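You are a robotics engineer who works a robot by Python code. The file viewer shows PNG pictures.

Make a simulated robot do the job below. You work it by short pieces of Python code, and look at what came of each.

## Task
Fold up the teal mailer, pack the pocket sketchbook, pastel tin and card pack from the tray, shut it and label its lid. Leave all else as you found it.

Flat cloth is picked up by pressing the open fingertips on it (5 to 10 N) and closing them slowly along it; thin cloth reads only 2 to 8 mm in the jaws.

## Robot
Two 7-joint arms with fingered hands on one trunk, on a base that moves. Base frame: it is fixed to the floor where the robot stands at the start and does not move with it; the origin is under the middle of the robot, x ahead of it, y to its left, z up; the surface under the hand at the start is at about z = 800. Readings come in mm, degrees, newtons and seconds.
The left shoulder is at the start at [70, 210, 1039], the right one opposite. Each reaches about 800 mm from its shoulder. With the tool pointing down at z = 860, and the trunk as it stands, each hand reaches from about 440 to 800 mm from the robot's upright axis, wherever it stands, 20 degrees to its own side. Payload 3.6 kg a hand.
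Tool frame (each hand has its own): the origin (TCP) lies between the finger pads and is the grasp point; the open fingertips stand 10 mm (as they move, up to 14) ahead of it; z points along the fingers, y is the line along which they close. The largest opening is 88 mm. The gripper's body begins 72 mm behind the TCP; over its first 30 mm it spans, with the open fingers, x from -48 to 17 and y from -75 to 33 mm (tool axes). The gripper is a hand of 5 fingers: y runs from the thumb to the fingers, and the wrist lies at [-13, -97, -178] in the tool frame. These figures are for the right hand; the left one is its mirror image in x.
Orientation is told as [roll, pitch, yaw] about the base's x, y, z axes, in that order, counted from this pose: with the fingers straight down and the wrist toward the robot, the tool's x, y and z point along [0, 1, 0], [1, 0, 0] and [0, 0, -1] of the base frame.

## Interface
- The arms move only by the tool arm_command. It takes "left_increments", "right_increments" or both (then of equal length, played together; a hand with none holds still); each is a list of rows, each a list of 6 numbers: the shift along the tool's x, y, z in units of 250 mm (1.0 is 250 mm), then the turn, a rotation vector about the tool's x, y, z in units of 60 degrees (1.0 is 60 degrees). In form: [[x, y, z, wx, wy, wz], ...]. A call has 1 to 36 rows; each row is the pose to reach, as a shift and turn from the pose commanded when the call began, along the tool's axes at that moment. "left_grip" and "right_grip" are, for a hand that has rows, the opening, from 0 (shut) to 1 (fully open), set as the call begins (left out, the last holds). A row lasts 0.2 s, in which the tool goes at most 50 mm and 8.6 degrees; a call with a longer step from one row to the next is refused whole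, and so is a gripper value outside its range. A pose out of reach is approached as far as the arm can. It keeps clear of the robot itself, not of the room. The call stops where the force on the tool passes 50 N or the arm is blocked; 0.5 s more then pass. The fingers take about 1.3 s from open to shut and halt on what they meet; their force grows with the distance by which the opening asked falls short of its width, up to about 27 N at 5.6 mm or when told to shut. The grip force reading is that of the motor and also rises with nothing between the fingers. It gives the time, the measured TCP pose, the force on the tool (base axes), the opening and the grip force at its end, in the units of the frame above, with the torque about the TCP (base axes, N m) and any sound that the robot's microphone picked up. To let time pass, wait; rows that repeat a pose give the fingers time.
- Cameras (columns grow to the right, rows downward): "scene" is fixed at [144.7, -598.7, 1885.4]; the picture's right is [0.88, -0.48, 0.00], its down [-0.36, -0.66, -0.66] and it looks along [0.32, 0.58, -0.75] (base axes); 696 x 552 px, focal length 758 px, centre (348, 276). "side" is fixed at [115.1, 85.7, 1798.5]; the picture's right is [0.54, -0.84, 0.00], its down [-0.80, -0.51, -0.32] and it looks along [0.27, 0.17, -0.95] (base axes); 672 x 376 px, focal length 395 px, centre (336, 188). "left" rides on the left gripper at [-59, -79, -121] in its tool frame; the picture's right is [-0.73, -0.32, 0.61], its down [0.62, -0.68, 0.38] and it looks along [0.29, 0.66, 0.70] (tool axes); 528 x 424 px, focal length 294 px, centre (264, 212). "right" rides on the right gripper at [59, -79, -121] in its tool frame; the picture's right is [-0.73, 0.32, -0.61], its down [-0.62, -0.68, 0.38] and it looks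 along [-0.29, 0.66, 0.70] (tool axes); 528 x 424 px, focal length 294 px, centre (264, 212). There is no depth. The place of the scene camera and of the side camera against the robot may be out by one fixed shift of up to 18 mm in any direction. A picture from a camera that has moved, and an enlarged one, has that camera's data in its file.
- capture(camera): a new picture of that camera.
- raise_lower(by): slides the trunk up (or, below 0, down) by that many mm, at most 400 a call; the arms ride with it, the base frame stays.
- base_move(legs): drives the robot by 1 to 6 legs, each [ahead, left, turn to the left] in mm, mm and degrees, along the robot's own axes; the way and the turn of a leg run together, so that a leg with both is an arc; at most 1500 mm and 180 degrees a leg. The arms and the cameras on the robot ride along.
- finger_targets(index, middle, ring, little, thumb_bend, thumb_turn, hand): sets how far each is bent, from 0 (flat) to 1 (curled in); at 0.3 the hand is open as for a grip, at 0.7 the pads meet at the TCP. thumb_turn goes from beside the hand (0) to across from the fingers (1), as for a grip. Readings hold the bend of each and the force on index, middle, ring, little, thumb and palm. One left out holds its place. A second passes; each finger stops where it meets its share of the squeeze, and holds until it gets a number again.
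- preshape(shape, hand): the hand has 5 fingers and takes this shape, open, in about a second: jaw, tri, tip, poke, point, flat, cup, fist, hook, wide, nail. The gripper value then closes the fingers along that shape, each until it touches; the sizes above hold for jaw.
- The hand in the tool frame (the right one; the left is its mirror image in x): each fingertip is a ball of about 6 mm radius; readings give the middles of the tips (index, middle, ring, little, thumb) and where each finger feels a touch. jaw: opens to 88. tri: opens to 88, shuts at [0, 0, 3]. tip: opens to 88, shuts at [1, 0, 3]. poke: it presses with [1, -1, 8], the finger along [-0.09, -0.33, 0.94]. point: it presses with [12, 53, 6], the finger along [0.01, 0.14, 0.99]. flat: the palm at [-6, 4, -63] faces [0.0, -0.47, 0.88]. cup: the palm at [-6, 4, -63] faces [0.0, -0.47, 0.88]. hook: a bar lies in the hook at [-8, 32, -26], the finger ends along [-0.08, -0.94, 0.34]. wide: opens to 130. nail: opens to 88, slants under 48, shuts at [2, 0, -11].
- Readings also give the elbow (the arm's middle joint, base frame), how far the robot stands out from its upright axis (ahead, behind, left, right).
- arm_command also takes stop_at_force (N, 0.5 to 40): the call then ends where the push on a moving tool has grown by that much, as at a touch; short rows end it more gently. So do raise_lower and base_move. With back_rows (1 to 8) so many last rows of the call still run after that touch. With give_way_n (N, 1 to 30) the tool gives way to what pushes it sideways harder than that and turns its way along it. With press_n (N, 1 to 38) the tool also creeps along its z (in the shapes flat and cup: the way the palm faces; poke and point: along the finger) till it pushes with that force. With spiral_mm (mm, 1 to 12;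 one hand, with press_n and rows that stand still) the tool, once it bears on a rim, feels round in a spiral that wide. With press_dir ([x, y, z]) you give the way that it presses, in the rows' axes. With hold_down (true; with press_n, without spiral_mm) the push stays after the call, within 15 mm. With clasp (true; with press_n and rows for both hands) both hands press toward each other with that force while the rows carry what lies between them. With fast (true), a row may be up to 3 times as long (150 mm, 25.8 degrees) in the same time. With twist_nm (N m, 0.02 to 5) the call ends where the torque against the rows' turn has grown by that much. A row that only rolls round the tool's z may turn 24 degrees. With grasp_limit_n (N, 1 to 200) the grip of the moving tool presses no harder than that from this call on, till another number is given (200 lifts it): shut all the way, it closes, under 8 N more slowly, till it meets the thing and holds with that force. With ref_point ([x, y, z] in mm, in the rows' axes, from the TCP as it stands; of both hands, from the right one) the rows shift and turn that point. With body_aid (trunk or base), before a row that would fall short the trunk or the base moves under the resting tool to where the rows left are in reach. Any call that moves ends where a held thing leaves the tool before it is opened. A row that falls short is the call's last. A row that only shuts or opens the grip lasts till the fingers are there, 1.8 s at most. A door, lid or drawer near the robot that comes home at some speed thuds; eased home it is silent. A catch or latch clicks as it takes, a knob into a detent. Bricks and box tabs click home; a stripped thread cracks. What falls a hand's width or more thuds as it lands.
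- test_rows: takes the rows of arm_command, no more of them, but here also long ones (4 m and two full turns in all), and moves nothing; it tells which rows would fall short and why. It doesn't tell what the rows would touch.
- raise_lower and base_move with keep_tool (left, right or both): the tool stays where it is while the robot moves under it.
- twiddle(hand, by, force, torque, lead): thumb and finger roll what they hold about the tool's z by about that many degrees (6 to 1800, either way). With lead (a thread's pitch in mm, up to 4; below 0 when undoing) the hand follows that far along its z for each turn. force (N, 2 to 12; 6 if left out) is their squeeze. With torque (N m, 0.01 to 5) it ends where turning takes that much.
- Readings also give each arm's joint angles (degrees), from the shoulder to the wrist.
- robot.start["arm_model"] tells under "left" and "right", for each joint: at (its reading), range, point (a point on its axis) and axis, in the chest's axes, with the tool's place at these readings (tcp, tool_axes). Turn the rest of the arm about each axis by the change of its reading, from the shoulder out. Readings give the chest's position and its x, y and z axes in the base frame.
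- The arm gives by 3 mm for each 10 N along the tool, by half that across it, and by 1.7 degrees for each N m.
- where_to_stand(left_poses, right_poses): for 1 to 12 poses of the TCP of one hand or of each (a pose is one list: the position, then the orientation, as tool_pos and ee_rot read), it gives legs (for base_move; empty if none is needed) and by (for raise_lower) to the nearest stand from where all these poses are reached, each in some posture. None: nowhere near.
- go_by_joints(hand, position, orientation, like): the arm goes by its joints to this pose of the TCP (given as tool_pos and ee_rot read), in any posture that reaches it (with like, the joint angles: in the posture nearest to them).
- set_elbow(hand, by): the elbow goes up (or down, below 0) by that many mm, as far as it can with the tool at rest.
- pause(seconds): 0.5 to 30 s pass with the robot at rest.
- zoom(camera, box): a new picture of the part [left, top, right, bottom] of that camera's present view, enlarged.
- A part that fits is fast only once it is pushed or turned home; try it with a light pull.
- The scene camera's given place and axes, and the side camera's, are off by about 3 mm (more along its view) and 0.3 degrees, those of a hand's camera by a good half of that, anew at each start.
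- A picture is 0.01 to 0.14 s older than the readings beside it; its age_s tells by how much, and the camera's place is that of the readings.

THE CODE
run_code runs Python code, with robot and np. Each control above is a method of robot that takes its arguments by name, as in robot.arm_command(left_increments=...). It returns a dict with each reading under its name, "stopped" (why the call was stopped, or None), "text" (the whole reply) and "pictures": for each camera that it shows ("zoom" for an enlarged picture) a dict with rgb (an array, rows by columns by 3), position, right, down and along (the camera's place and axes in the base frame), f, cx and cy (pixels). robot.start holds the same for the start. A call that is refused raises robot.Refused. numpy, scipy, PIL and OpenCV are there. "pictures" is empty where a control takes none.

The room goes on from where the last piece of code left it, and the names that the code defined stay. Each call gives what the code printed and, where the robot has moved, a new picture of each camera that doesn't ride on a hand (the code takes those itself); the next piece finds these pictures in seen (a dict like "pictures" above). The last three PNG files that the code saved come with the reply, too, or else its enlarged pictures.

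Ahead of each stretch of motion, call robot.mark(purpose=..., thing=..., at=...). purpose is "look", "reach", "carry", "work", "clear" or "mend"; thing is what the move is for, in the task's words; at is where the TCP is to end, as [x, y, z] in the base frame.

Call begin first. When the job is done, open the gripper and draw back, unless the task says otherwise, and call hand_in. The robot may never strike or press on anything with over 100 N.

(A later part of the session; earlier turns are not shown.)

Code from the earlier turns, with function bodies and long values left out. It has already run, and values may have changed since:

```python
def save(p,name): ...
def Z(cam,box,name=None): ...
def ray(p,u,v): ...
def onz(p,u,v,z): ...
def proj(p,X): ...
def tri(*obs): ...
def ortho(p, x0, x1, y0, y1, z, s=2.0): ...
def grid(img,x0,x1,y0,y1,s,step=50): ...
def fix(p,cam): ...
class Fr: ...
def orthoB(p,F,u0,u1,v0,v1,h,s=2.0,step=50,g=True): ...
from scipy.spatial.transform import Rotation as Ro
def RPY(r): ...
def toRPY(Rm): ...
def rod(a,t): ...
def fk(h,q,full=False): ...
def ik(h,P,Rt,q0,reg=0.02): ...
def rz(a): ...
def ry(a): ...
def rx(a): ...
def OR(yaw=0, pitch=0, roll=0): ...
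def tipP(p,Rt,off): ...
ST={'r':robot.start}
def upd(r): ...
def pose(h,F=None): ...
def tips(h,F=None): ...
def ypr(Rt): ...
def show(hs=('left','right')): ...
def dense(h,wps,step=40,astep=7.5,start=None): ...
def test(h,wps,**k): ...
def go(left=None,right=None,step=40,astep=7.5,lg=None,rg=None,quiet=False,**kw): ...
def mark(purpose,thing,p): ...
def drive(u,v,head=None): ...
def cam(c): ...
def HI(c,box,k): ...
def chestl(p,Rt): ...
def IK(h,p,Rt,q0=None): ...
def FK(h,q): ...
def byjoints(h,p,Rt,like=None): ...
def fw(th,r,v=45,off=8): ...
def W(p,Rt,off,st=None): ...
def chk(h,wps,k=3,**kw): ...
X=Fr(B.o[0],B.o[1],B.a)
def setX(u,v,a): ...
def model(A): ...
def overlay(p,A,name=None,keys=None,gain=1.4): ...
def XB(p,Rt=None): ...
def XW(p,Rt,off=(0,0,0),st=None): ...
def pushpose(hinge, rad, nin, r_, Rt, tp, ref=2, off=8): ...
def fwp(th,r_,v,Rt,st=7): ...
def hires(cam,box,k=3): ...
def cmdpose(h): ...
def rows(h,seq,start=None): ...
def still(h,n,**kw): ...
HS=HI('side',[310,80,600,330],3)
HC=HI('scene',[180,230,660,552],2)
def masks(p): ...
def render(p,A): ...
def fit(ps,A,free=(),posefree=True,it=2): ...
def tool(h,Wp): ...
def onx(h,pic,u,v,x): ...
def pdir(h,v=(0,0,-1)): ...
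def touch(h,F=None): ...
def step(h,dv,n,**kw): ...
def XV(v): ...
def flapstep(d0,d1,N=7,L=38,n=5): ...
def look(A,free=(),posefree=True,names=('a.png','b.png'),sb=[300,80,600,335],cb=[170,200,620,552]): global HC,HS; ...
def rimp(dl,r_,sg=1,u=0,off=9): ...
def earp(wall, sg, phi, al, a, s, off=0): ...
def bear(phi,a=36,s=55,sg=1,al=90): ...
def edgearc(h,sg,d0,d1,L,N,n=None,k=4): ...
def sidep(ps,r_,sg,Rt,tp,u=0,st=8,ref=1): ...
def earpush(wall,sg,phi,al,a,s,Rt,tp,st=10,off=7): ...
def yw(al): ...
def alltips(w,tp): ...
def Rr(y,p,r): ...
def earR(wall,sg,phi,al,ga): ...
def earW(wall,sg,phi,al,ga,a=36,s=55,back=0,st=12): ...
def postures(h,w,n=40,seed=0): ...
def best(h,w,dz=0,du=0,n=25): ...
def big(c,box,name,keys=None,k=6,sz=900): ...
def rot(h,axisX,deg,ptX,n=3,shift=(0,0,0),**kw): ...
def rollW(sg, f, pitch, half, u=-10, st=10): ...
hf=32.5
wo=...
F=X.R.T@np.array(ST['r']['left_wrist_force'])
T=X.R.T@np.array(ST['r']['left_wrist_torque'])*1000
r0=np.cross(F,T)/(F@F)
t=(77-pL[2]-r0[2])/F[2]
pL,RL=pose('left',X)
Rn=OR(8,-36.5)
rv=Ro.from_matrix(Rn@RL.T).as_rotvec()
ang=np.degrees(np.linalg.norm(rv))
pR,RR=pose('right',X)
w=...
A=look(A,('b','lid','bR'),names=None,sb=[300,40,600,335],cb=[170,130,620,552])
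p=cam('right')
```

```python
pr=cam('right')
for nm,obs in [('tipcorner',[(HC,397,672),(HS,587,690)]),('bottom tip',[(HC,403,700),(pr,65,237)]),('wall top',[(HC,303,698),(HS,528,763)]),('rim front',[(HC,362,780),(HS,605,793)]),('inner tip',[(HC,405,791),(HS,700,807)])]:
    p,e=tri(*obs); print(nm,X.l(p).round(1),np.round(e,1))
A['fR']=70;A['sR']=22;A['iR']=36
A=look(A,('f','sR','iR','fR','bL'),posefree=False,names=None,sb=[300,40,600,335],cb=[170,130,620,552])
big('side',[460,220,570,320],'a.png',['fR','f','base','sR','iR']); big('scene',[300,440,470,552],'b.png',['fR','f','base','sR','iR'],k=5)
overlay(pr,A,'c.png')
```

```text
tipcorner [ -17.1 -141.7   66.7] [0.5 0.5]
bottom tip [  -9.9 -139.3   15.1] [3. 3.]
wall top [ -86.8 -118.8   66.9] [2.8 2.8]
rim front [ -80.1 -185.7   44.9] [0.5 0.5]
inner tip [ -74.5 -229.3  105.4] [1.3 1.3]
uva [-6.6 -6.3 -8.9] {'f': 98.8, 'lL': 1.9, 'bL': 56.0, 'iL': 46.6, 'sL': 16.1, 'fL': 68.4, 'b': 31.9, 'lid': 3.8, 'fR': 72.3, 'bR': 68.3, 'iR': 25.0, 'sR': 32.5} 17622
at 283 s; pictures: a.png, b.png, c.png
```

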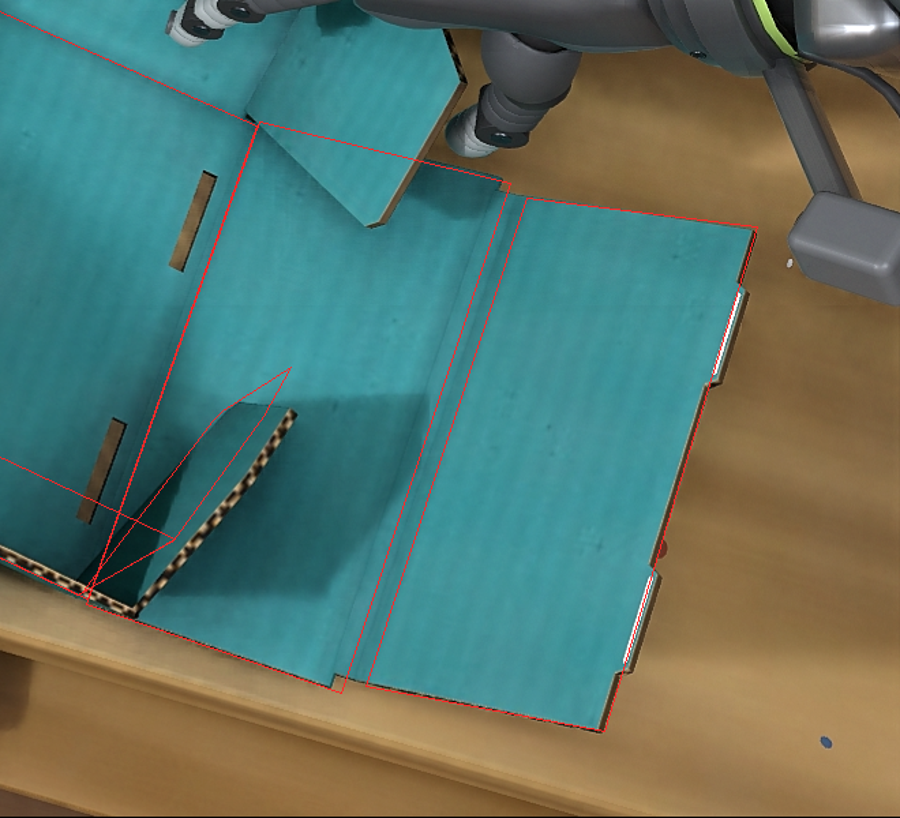

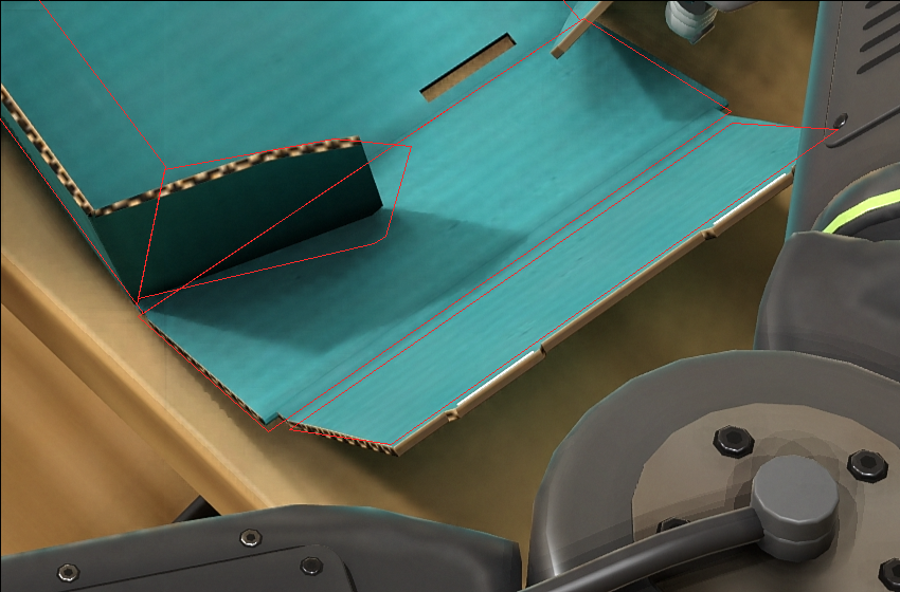

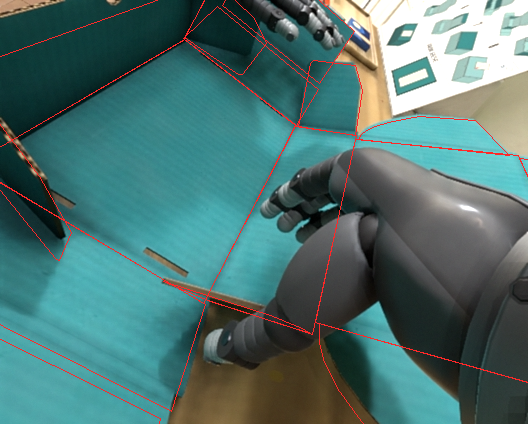

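```python
A.update(f=83,fR=75,sR=34,iR=24)
still('right',1,right_grip=0,grasp_limit_n=16)
print(tips('right',X).round(1))
wr=[earW(1,-1,ph,al,ga,a=a_,s=55.5,st=10) for ph,al,ga,a_ in ((42,92,45,35.5),(52,94,42,35),(62,96,38,34),(72,99,34,33),(81,101,30,32),(89,103,27,31))]
if ST['r']['right_finger_gap']<8:
    go(right=wr)
    print(tips('right',X).round(1)); show(('left',)); print(tips('left',X).round(1),touch('left'))
    A.update(b=87,lid=0,bR=103,bL=58,sL=9)
    A=look(A,('b','lid','sL'),names=None,sb=[300,40,600,335],cb=[170,130,620,552])
    big('side',[350,170,440,270],'a.png',['bL','fL','f','base']); overlay(HC,A,'b.png'); p=cam('right'); overlay(p,A,'c.png')
```

```text
t 286.5 stopped: None
right tcp [  54.  -136.9   66.8] ypr [81.3 -0.2  8.7] F [ 0.6  1.4 -0.5] gap 0.0 ff [10.5, 3.3, 2.4, 0.5, 16.0, 0.0] q [  86   39 -105   71  132  -58  -64]
[[  73.  -117.9   64.7]
 [  87.5 -116.6   62.5]
 [ 102.6 -116.7   61.9]
 [ 116.8 -118.3   71.1]
 [  79.4 -129.    64.7]]
t 289.4 stopped: None
right tcp [  -0.  -115.8   39.7] ypr [ 68.5   0.4 -26.4] F [-1.   2.5  9.2] gap 0.0 ff [8.1, 4.0, 2.7, 4.0, 16.0, 0.1] q [  85   52 -115  117   33  -34   20]
[[  20.9 -105.3   34.7]
 [  33.6 -106.5   41.8]
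 [  44.2 -108.6   49.6]
 [  49.3 -110.5   63.8]
 [  24.1 -115.4   38.5]]
t 289.4 stopped: None
left tcp [ 10.4 123.3  29.9] ypr [ -1.5 -35.2   0.5] F [-5.1  1.4 21. ] gap 80.3 ff [0.1, 0.1, 0.0, 0.0, 0.0, 0.0] q [  0  18 -32 117 -32 -49  48]
[[ 51.6 127.2  93.5]
 [ 59.1 147.4  95. ]
 [ 48.  164.7  93.9]
 [ 24.7 181.7  91.7]
 [ 18.1  99.7  89.6]] []
uva [ -8.6  -7.3 -10.6] {'f': 83.0, 'lL': 1.9, 'bL': 58.0, 'iL': 46.6, 'sL': -1.2, 'fL': 68.4, 'b': 88.4, 'lid': 2.0, 'fR': 75.0, 'bR': 103.0, 'iR': 24.0, 'sR': 34.0} 17043
at 289 s; pictures: scene, side, a.png, b.png, c.png
```

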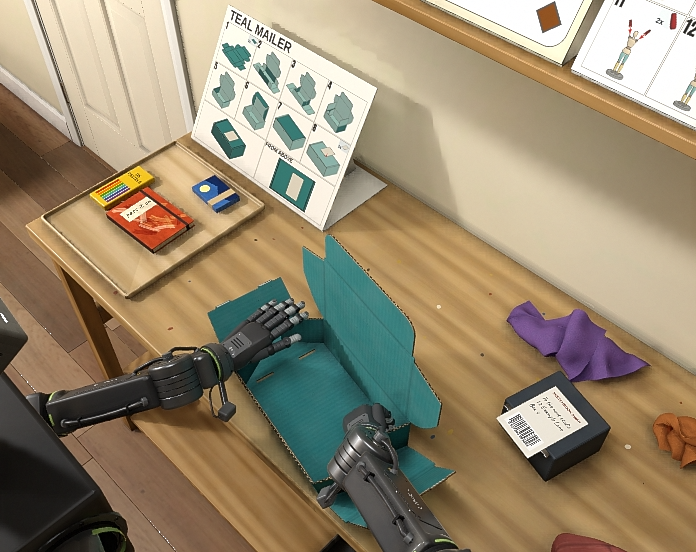

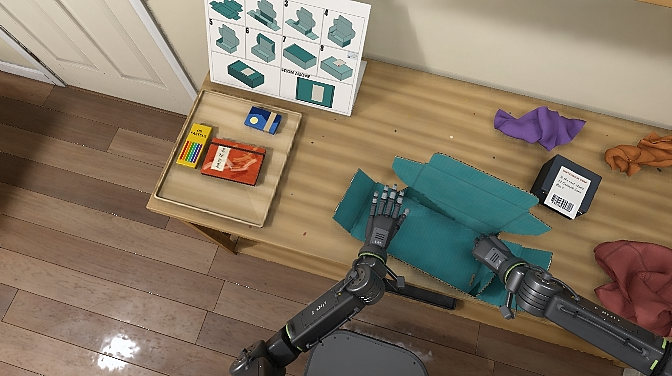

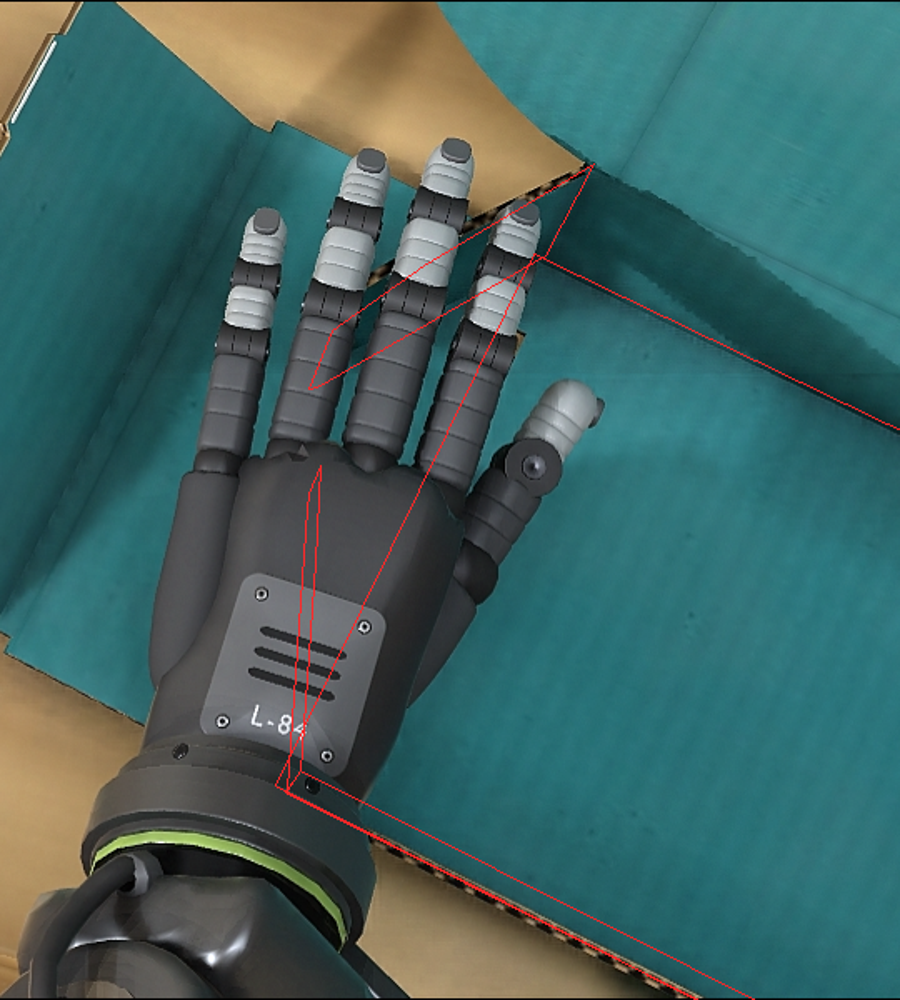

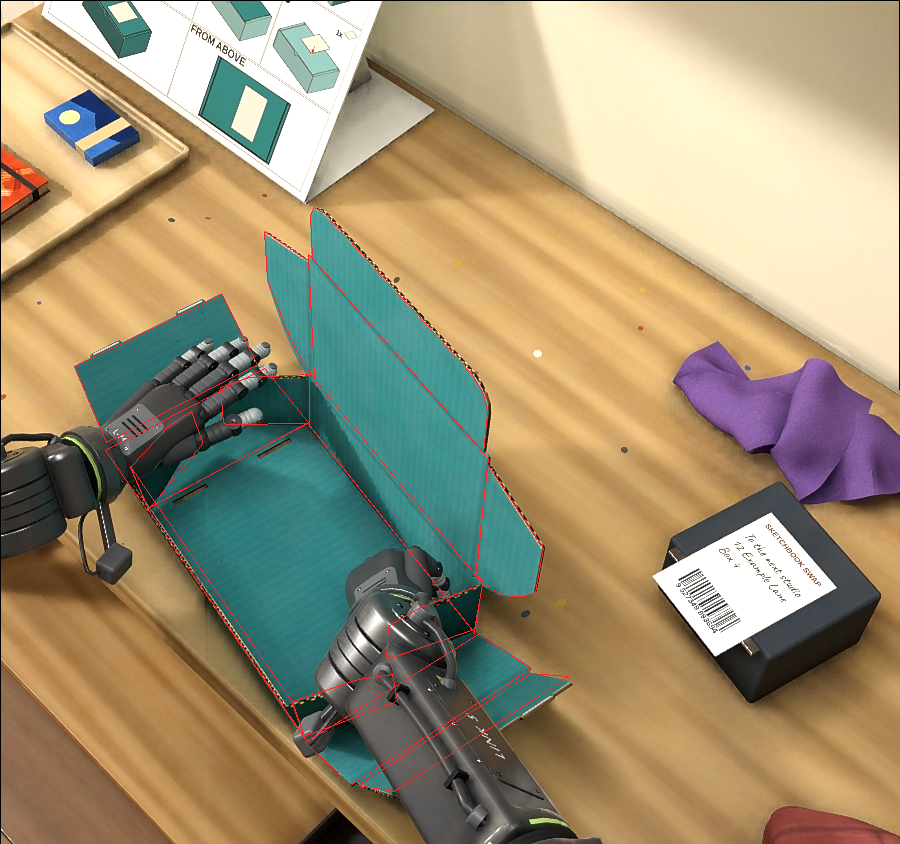

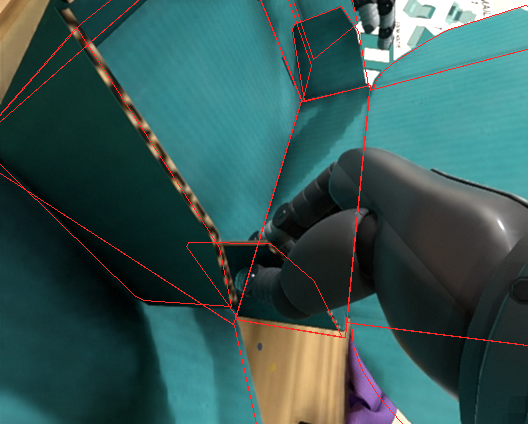

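```python
upd(robot.finger_targets(index=0.11,middle=0.0,ring=0.03,hand='left'))
print(tips('left',X).round(1))
pL,RL=pose('left',X); F=X.R.T@np.array(ST['r']['left_wrist_force']); T=X.R.T@np.array(ST['r']['left_wrist_torque'])*1000
r0=np.cross(F,T)/(F@F); t=(77-pL[2]-r0[2])/F[2]; cp=pL+r0+t*F; print('contact',cp.round(1),F.round(1))
rot('left',RL[:,0],9.5,cp,n=5,press_n=22,press_dir=pdir('left'),hold_down=True)
print(tips('left',X).round(1),touch('left'),ST['r']['left_bend'])
big('side',[350,170,440,270],'a.png',['bL','fL','f','base']); Z('right',[270,0,420,110],'b.png')
```

```text
[[ 47.8 131.9  79. ]
 [ 56.7 150.5  95. ]
 [ 45.  167.   92.4]
 [ 21.3 183.7  91.7]
 [ 17.1 101.6  89.6]]
contact [-94.1 123.5  77. ] [-4.7  2.7 19.8]
t 292.7 stopped: None
left tcp [  5.7 124.6  16.5] ypr [ -1.1 -26.8   0.5] F [-3.7  1.2 12.8] gap 29.8 ff [0.0, 0.0, 0.0, 0.0, 0.0, 0.1] q [  3  18 -32 117 -23 -58  43]
[[ 47.9 133.2  57.4]
 [ 60.1 152.8  71.6]
 [ 47.1 169.3  67.6]
 [ 24.4 185.7  72.7]
 [ 20.7 103.5  73.1]] [] [0.12, 0.0, 0.04, 0.0, 0.32, 0.0]
at 293 s; pictures: scene, side, a.png, b.png
```

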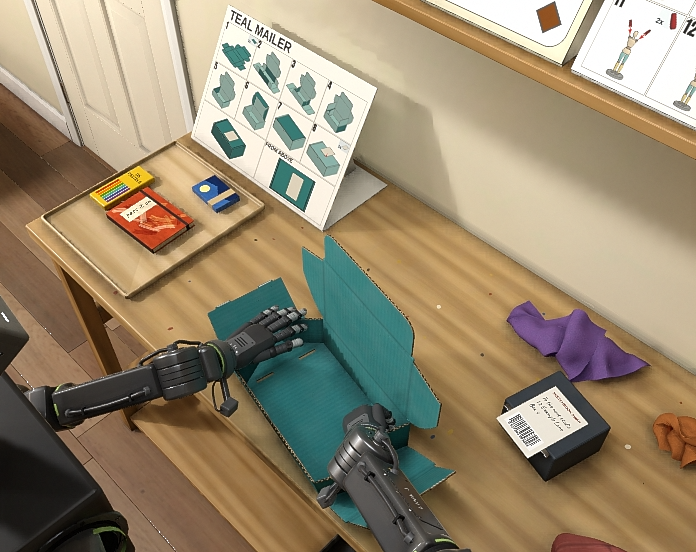

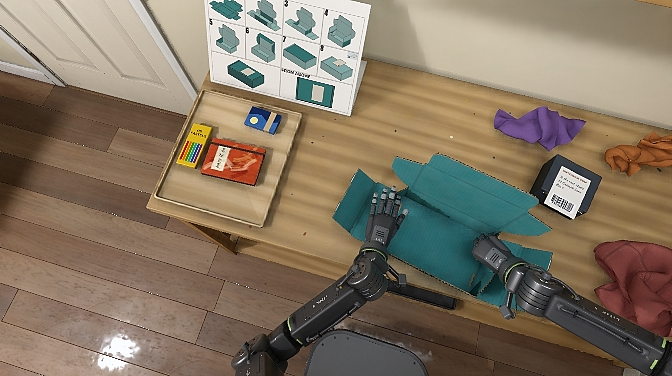

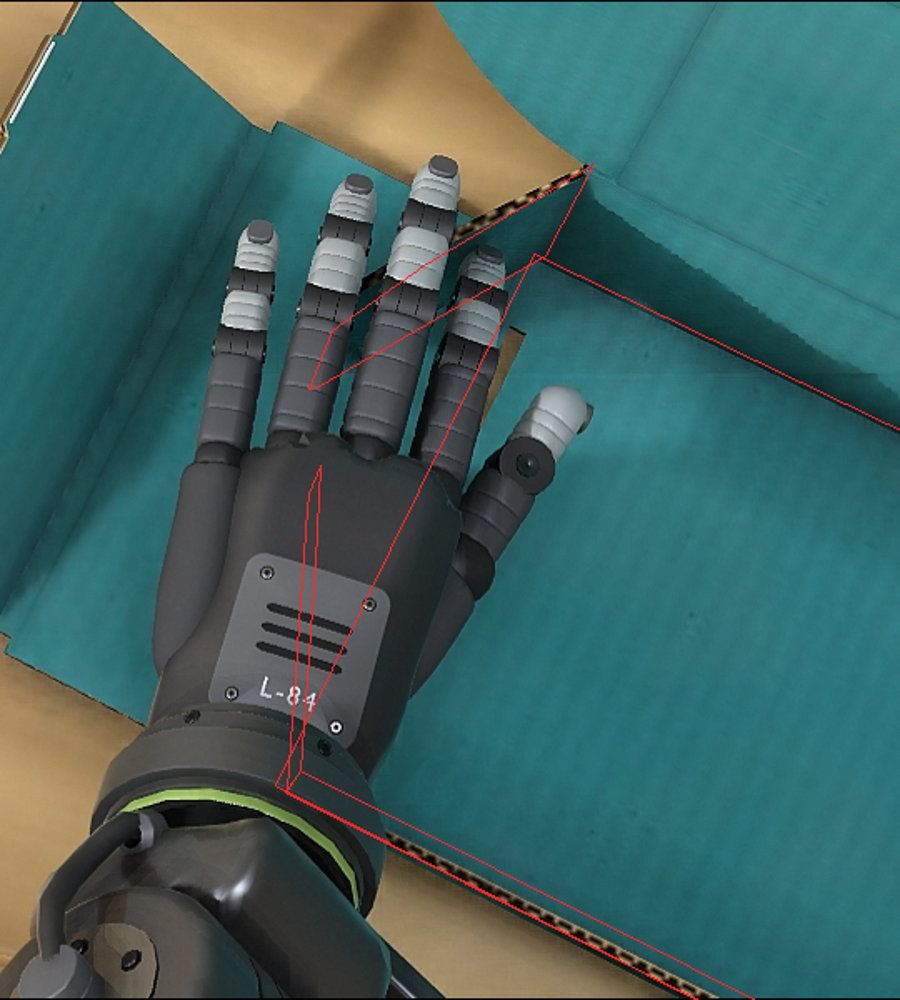

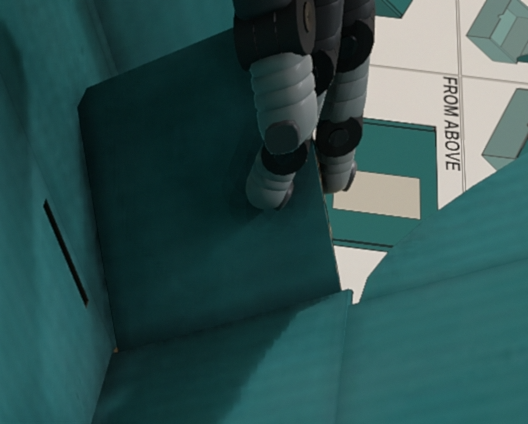

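```python
rot('left',pose('left',X)[1][:,0],3,[-88,121,77],n=4,press_n=24,press_dir=pdir('left'),hold_down=True)
print(tips('left',X).round(1),touch('left'),ST['r']['left_bend']); show(('right',))
big('side',[350,170,440,270],'a.png',['bL','fL','f','base']); Z('right',[270,0,420,110],'b.png')
```

```text
t 294.0 stopped: None
left tcp [  1.1 125.1  13.7] ypr [ -0.9 -24.4   0.5] F [-2.5  2.8 22.4] gap 30.3 ff [0.0, 5.9, 0.1, 0.0, 0.1, 0.0] q [  3  18 -32 117 -20 -60  42]
[[ 45.6 134.3  51.6]
 [ 58.  153.   68.1]
 [ 44.4 169.4  62.2]
 [ 21.9 185.9  68. ]
 [ 18.5 103.6  69.1]] [None, [42.4, 148.3, 69.1], None, None, None] [0.1, 0.0, 0.04, 0.0, 0.32, 0.0]
t 294.0 stopped: None
right tcp [  -0.7 -116.4   38.7] ypr [ 68.6   0.3 -26.3] F [-3.4  4.1  5.7] gap 0.0 ff [9.8, 2.6, 2.3, 3.5, 16.1, 0.1] q [  85   52 -115  116   32  -34   20]
at 294 s; pictures: scene, side, a.png, b.png
```

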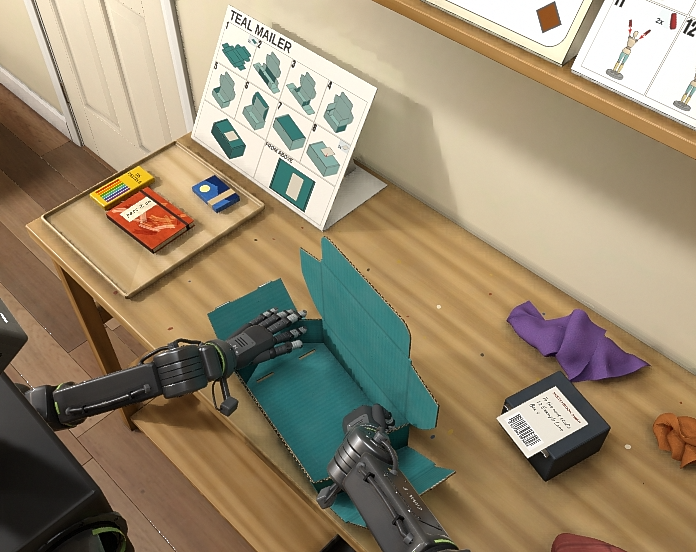

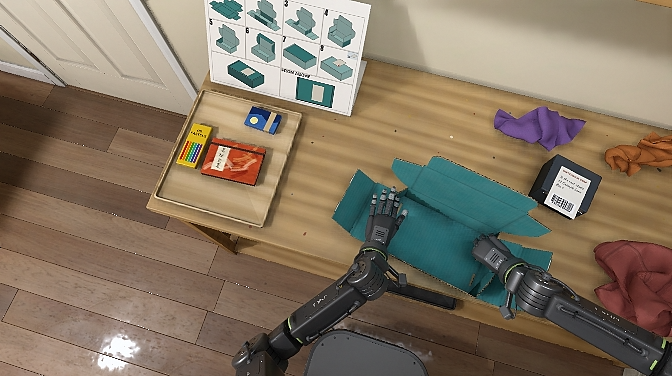

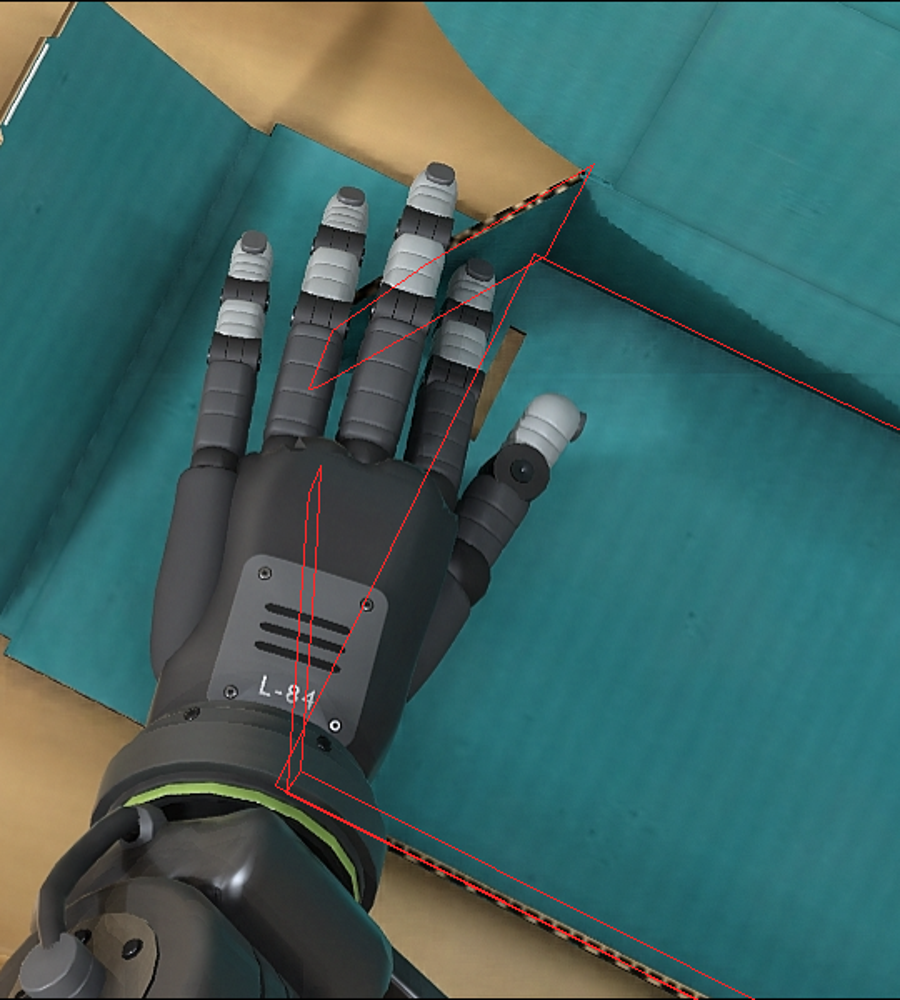

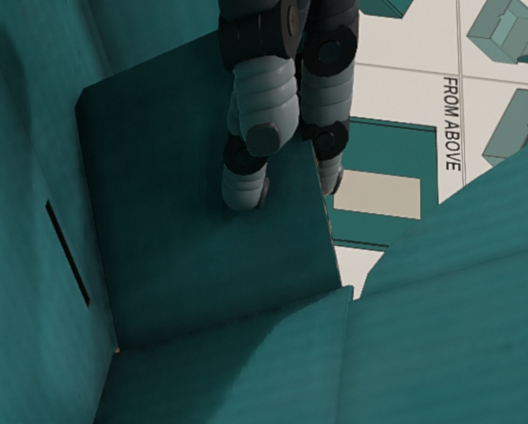

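```python
print(tips('right',X).round(1))
mark('clear','mailer right back ear',pose('right')[0])
rot('right',[0,0,1],9,[79.5,-121,38],n=3)
print(tips('right',X).round(1))
still('right',1,right_grip=0.35)
show(('left',)); print(tips('left',X).round(1),touch('left'))
big('side',[350,170,440,270],'a.png',['bL','fL','f','base']); p=cam('right'); overlay(p,A,'c.png')
```

```text
[[  25.6 -103.2   33.3]
 [  37.9 -104.9   40.3]
 [  48.7 -106.6   48.6]
 [  54.8 -109.2   63.7]
 [  27.4 -114.    37.4]]
t 295.4 stopped: None
right tcp [  -3.4 -124.2   37.3] ypr [ 77.4   0.4 -26.3] F [-0.8  1.6  4.8] gap 0.0 ff [9.0, 3.2, 1.9, 3.5, 15.2, 0.0] q [  91   52 -122  115   41  -23    7]
[[  23.9 -111.7   31.9]
 [  36.4 -111.5   38.8]
 [  47.8 -111.3   46.3]
 [  53.8 -113.2   62.3]
 [  27.4 -122.1   36. ]]
t 298.1 stopped: None
right tcp [  -2.6 -124.6   39. ] ypr [ 77.6   0.2 -26.5] F [ 0.4 -0.5  0.3] gap 30.9 ff [0.0, 0.1, 0.0, 0.0, 0.1, 0.0] q [  91   52 -122  115   41  -23    7]
t 298.1 stopped: None
left tcp [  2.3 124.5  12.5] ypr [ -1.1 -24.1   0.5] F [-3.3  3.6 24.7] gap 29.9 ff [0.2, 5.9, 0.1, 0.0, 0.0, 0.0] q [  3  18 -32 117 -20 -60  42]
[[ 47.7 133.6  50.2]
 [ 59.8 152.6  67.8]
 [ 46.1 169.   60.6]
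 [ 23.6 185.5  66.6]
 [ 19.9 103.3  67.8]] [None, [41.8, 148.9, 69.0], None, None, None]
at 298 s; pictures: scene, side, a.png, c.png
```

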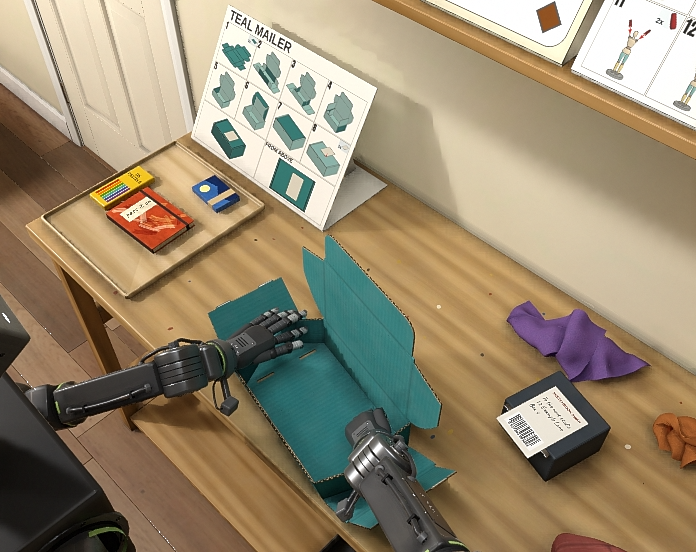

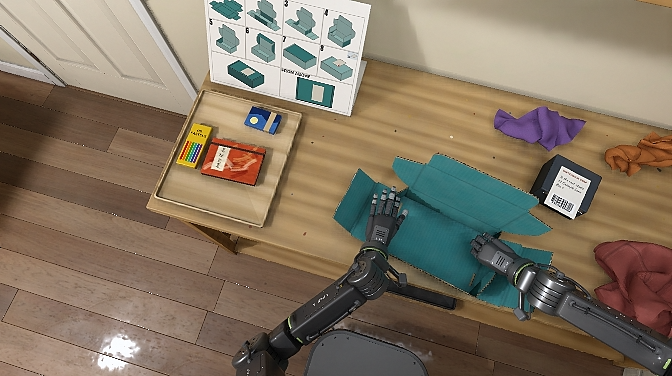

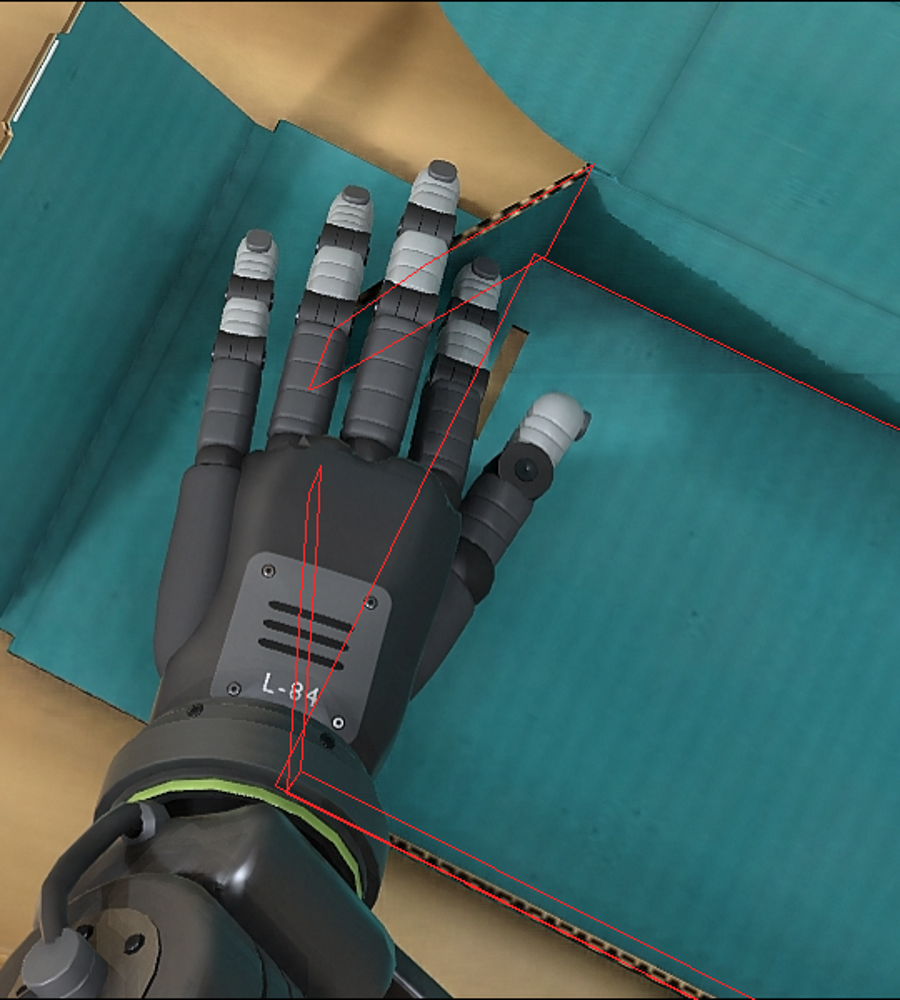

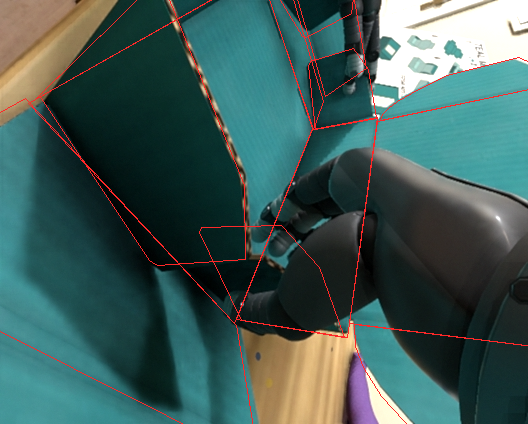

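```python
pR,RR=pose('right',X)
w0=[XB(pR+[0,0,52],RR)+(26,)]
wo=[XB([4,-160,150],ry(-10)@OR(86,-10))+(45,),rollW(-1,(228,155),-25,hf,st=45),rollW(-1,(254,122),-28,hf,st=35),rollW(-1,(243,96),-28,hf,st=25)]
go(right=w0,quiet=True)
mark('reach','mailer right inner wall',wo[-1][0])
go(right=wo,rg=0.6,grasp_limit_n=200)
show(('left',)); print(tips('left',X).round(1),touch('left')); print(tips('right',X).round(1))
A.update(bR=85)
A=look(A,('b','lid','sR','iR'),names=None,sb=[300,40,600,335],cb=[170,130,620,552])
big('side',[440,190,570,320],'a.png',['fR','bR','f','base','sR','iR']); overlay(HC,A,'b.png'); p=cam('right'); overlay(p,A,'c.png')
```

```text
t 302.6 stopped: None
right tcp [ -68.8 -275.    84. ] ypr [ 79.4 -28.1   0. ] F [0.4 0.4 1. ] gap 52.1 ff [0.0, 0.0, 0.1, 0.0, 0.0, 0.0] q [  81   78 -110   94  164  -55 -109]
t 302.6 stopped: None
left tcp [  2.2 124.2  12.7] ypr [ -1.3 -24.5   0.4] F [-2.5  3.8 24. ] gap 30.0 ff [0.1, 6.4, 0.1, 0.1, 0.1, 0.1] q [  3  18 -32 117 -20 -60  42]
[[ 45.8 133.3  49.4]
 [ 59.4 152.4  67.2]
 [ 45.8 168.4  61.2]
 [ 23.4 185.   67. ]
 [ 19.4 102.8  68.2]] [None, [41.0, 148.2, 69.6], None, None, None]
[[ -14.8 -244.3   96. ]
 [  -1.2 -245.2   96.2]
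 [  13.1 -245.6   99.3]
 [  26.7 -250.6  107.8]
 [ -10.6 -302.8   67. ]]
uva [ -7.1  -7.7 -10.5] {'f': 83.0, 'lL': 1.9, 'bL': 58.0, 'iL': 46.6, 'sL': -1.2, 'fL': 68.4, 'b': 89.0, 'lid': 2.0, 'fR': 75.0, 'bR': 85.0, 'iR': 25.5, 'sR': 31.4} 17017
at 303 s; pictures: scene, side, a.png, b.png, c.png
```

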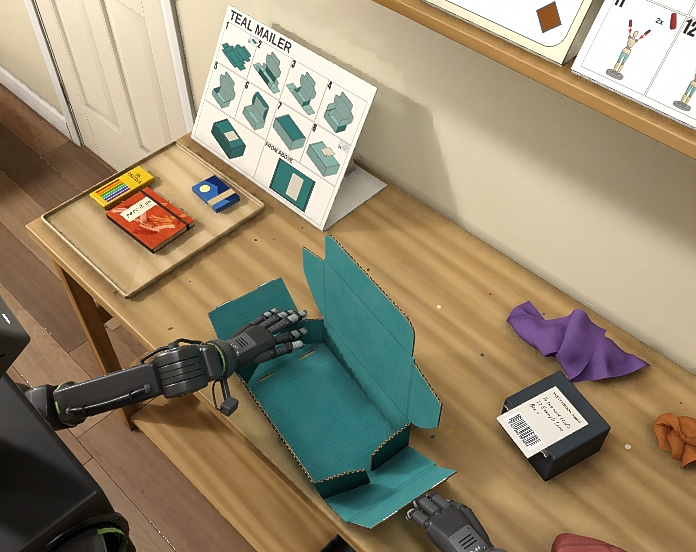

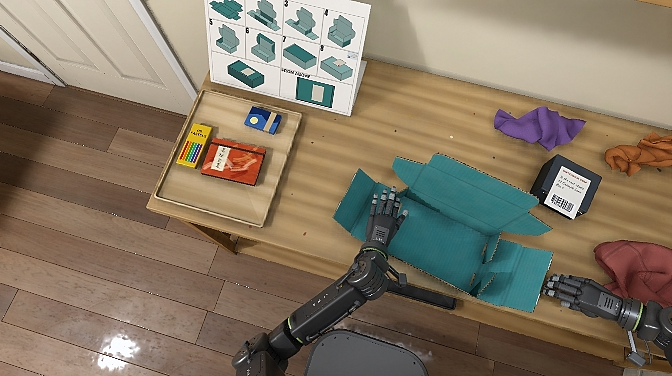

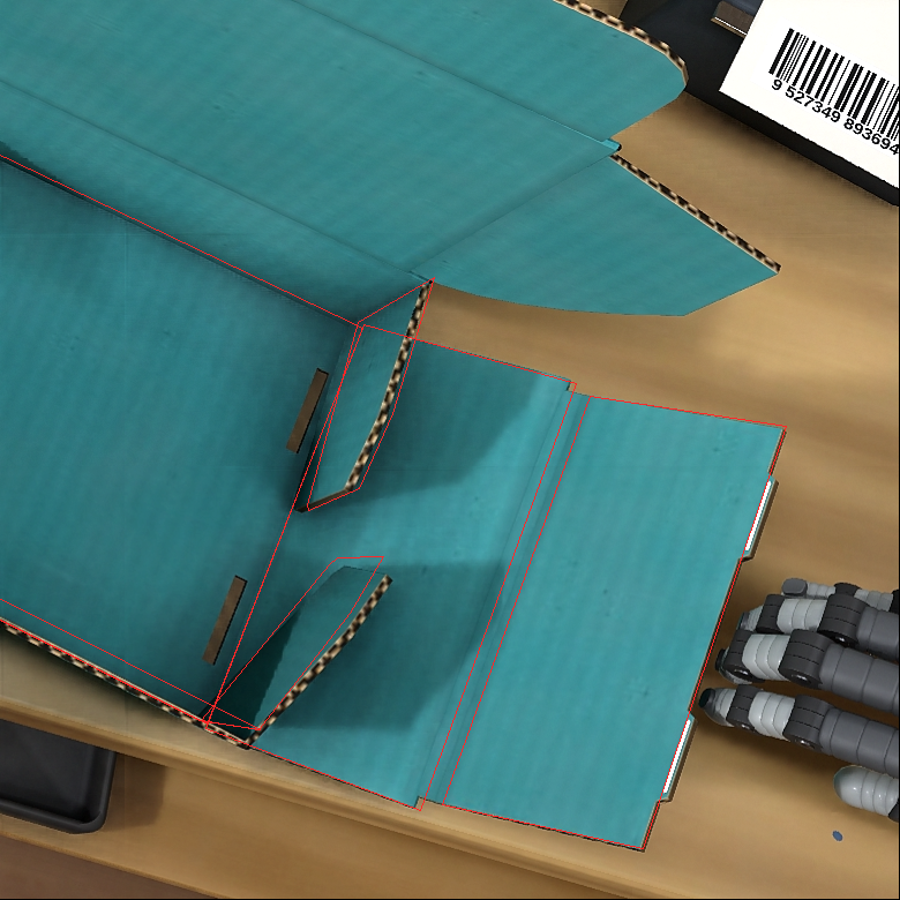

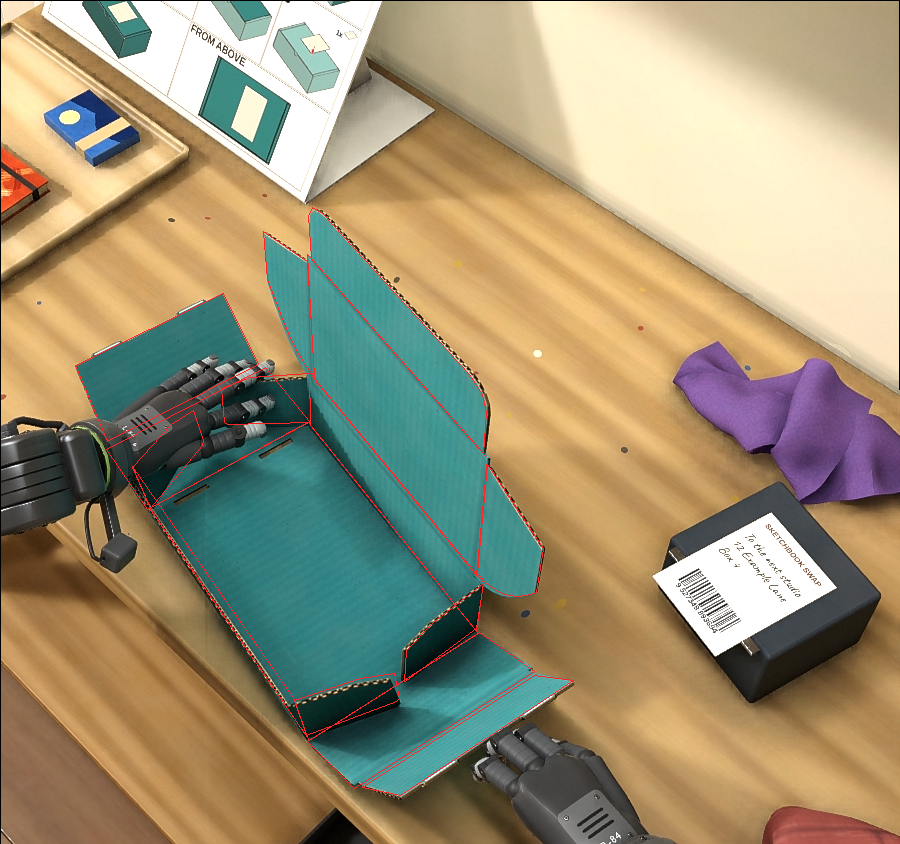

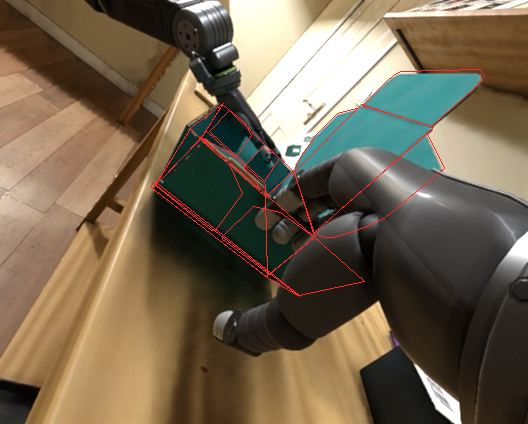

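```python
w1=[rollW(-1,(220,93),-28,hf,st=10),rollW(-1,(190,93),-28,hf,st=10),rollW(-1,(160,95),-28,hf,st=10)]
mark('work','mailer right side wall',rollW(-1,(77,91),-28,hf)[0])
go(right=w1)
show(('left',)); print(tips('left',X).round(1),touch('left')); print(tips('right',X).round(1),touch('right'))
A.update(sR=62,iR=40,fR=82)
A=look(A,('b','lid','sR','iR'),names=None,sb=[300,40,600,335],cb=[170,130,620,552])
big('side',[440,190,570,320],'a.png',['fR','bR','f','base','sR','iR']); overlay(HC,A,'b.png'); p=cam('right'); overlay(p,A,'c.png')
```

```text
t 305.1 stopped: None
right tcp [ -53.7 -190.9   82.1] ypr [ 79.3 -28.1   0. ] F [-0.3 -1.  -0.1] gap 52.0 ff [0.1, 0.5, 0.1, 0.0, 0.0, 0.0] q [ 68  72 -94 101 155 -43 -97]
t 305.1 stopped: None
left tcp [  2.1 124.1  12.6] ypr [ -1.4 -24.5   0.4] F [-3.5  4.1 22.2] gap 30.1 ff [1.8, 6.6, 0.0, 0.0, 0.0, 0.0] q [  3  19 -32 118 -20 -60  41]
[[ 44.5 133.   49.3]
 [ 57.9 151.8  67.9]
 [ 44.7 168.1  61.1]
 [ 22.3 184.8  66.9]
 [ 18.  102.7  68.1]] [[51.4, 136.6, 52.5], [40.6, 146.3, 69.0], None, None, None]
[[ -17.3 -158.6   94.1]
 [  -3.7 -159.6   94.3]
 [  10.6 -160.1   97.4]
 [  24.2 -165.1  105.9]
 [ -13.2 -217.2   65.1]] [None, [-2.8, -148.7, 107.2], None, None, None]
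uva [ -6.8  -7.9 -10.4] {'f': 83.0, 'lL': 1.9, 'bL': 58.0, 'iL': 46.6, 'sL': -1.2, 'fL': 68.4, 'b': 88.8, 'lid': 1.8, 'fR': 82.0, 'bR': 85.0, 'iR': 47.1, 'sR': 62.8} 15423
at 305 s; pictures: scene, side, a.png, b.png, c.png
```

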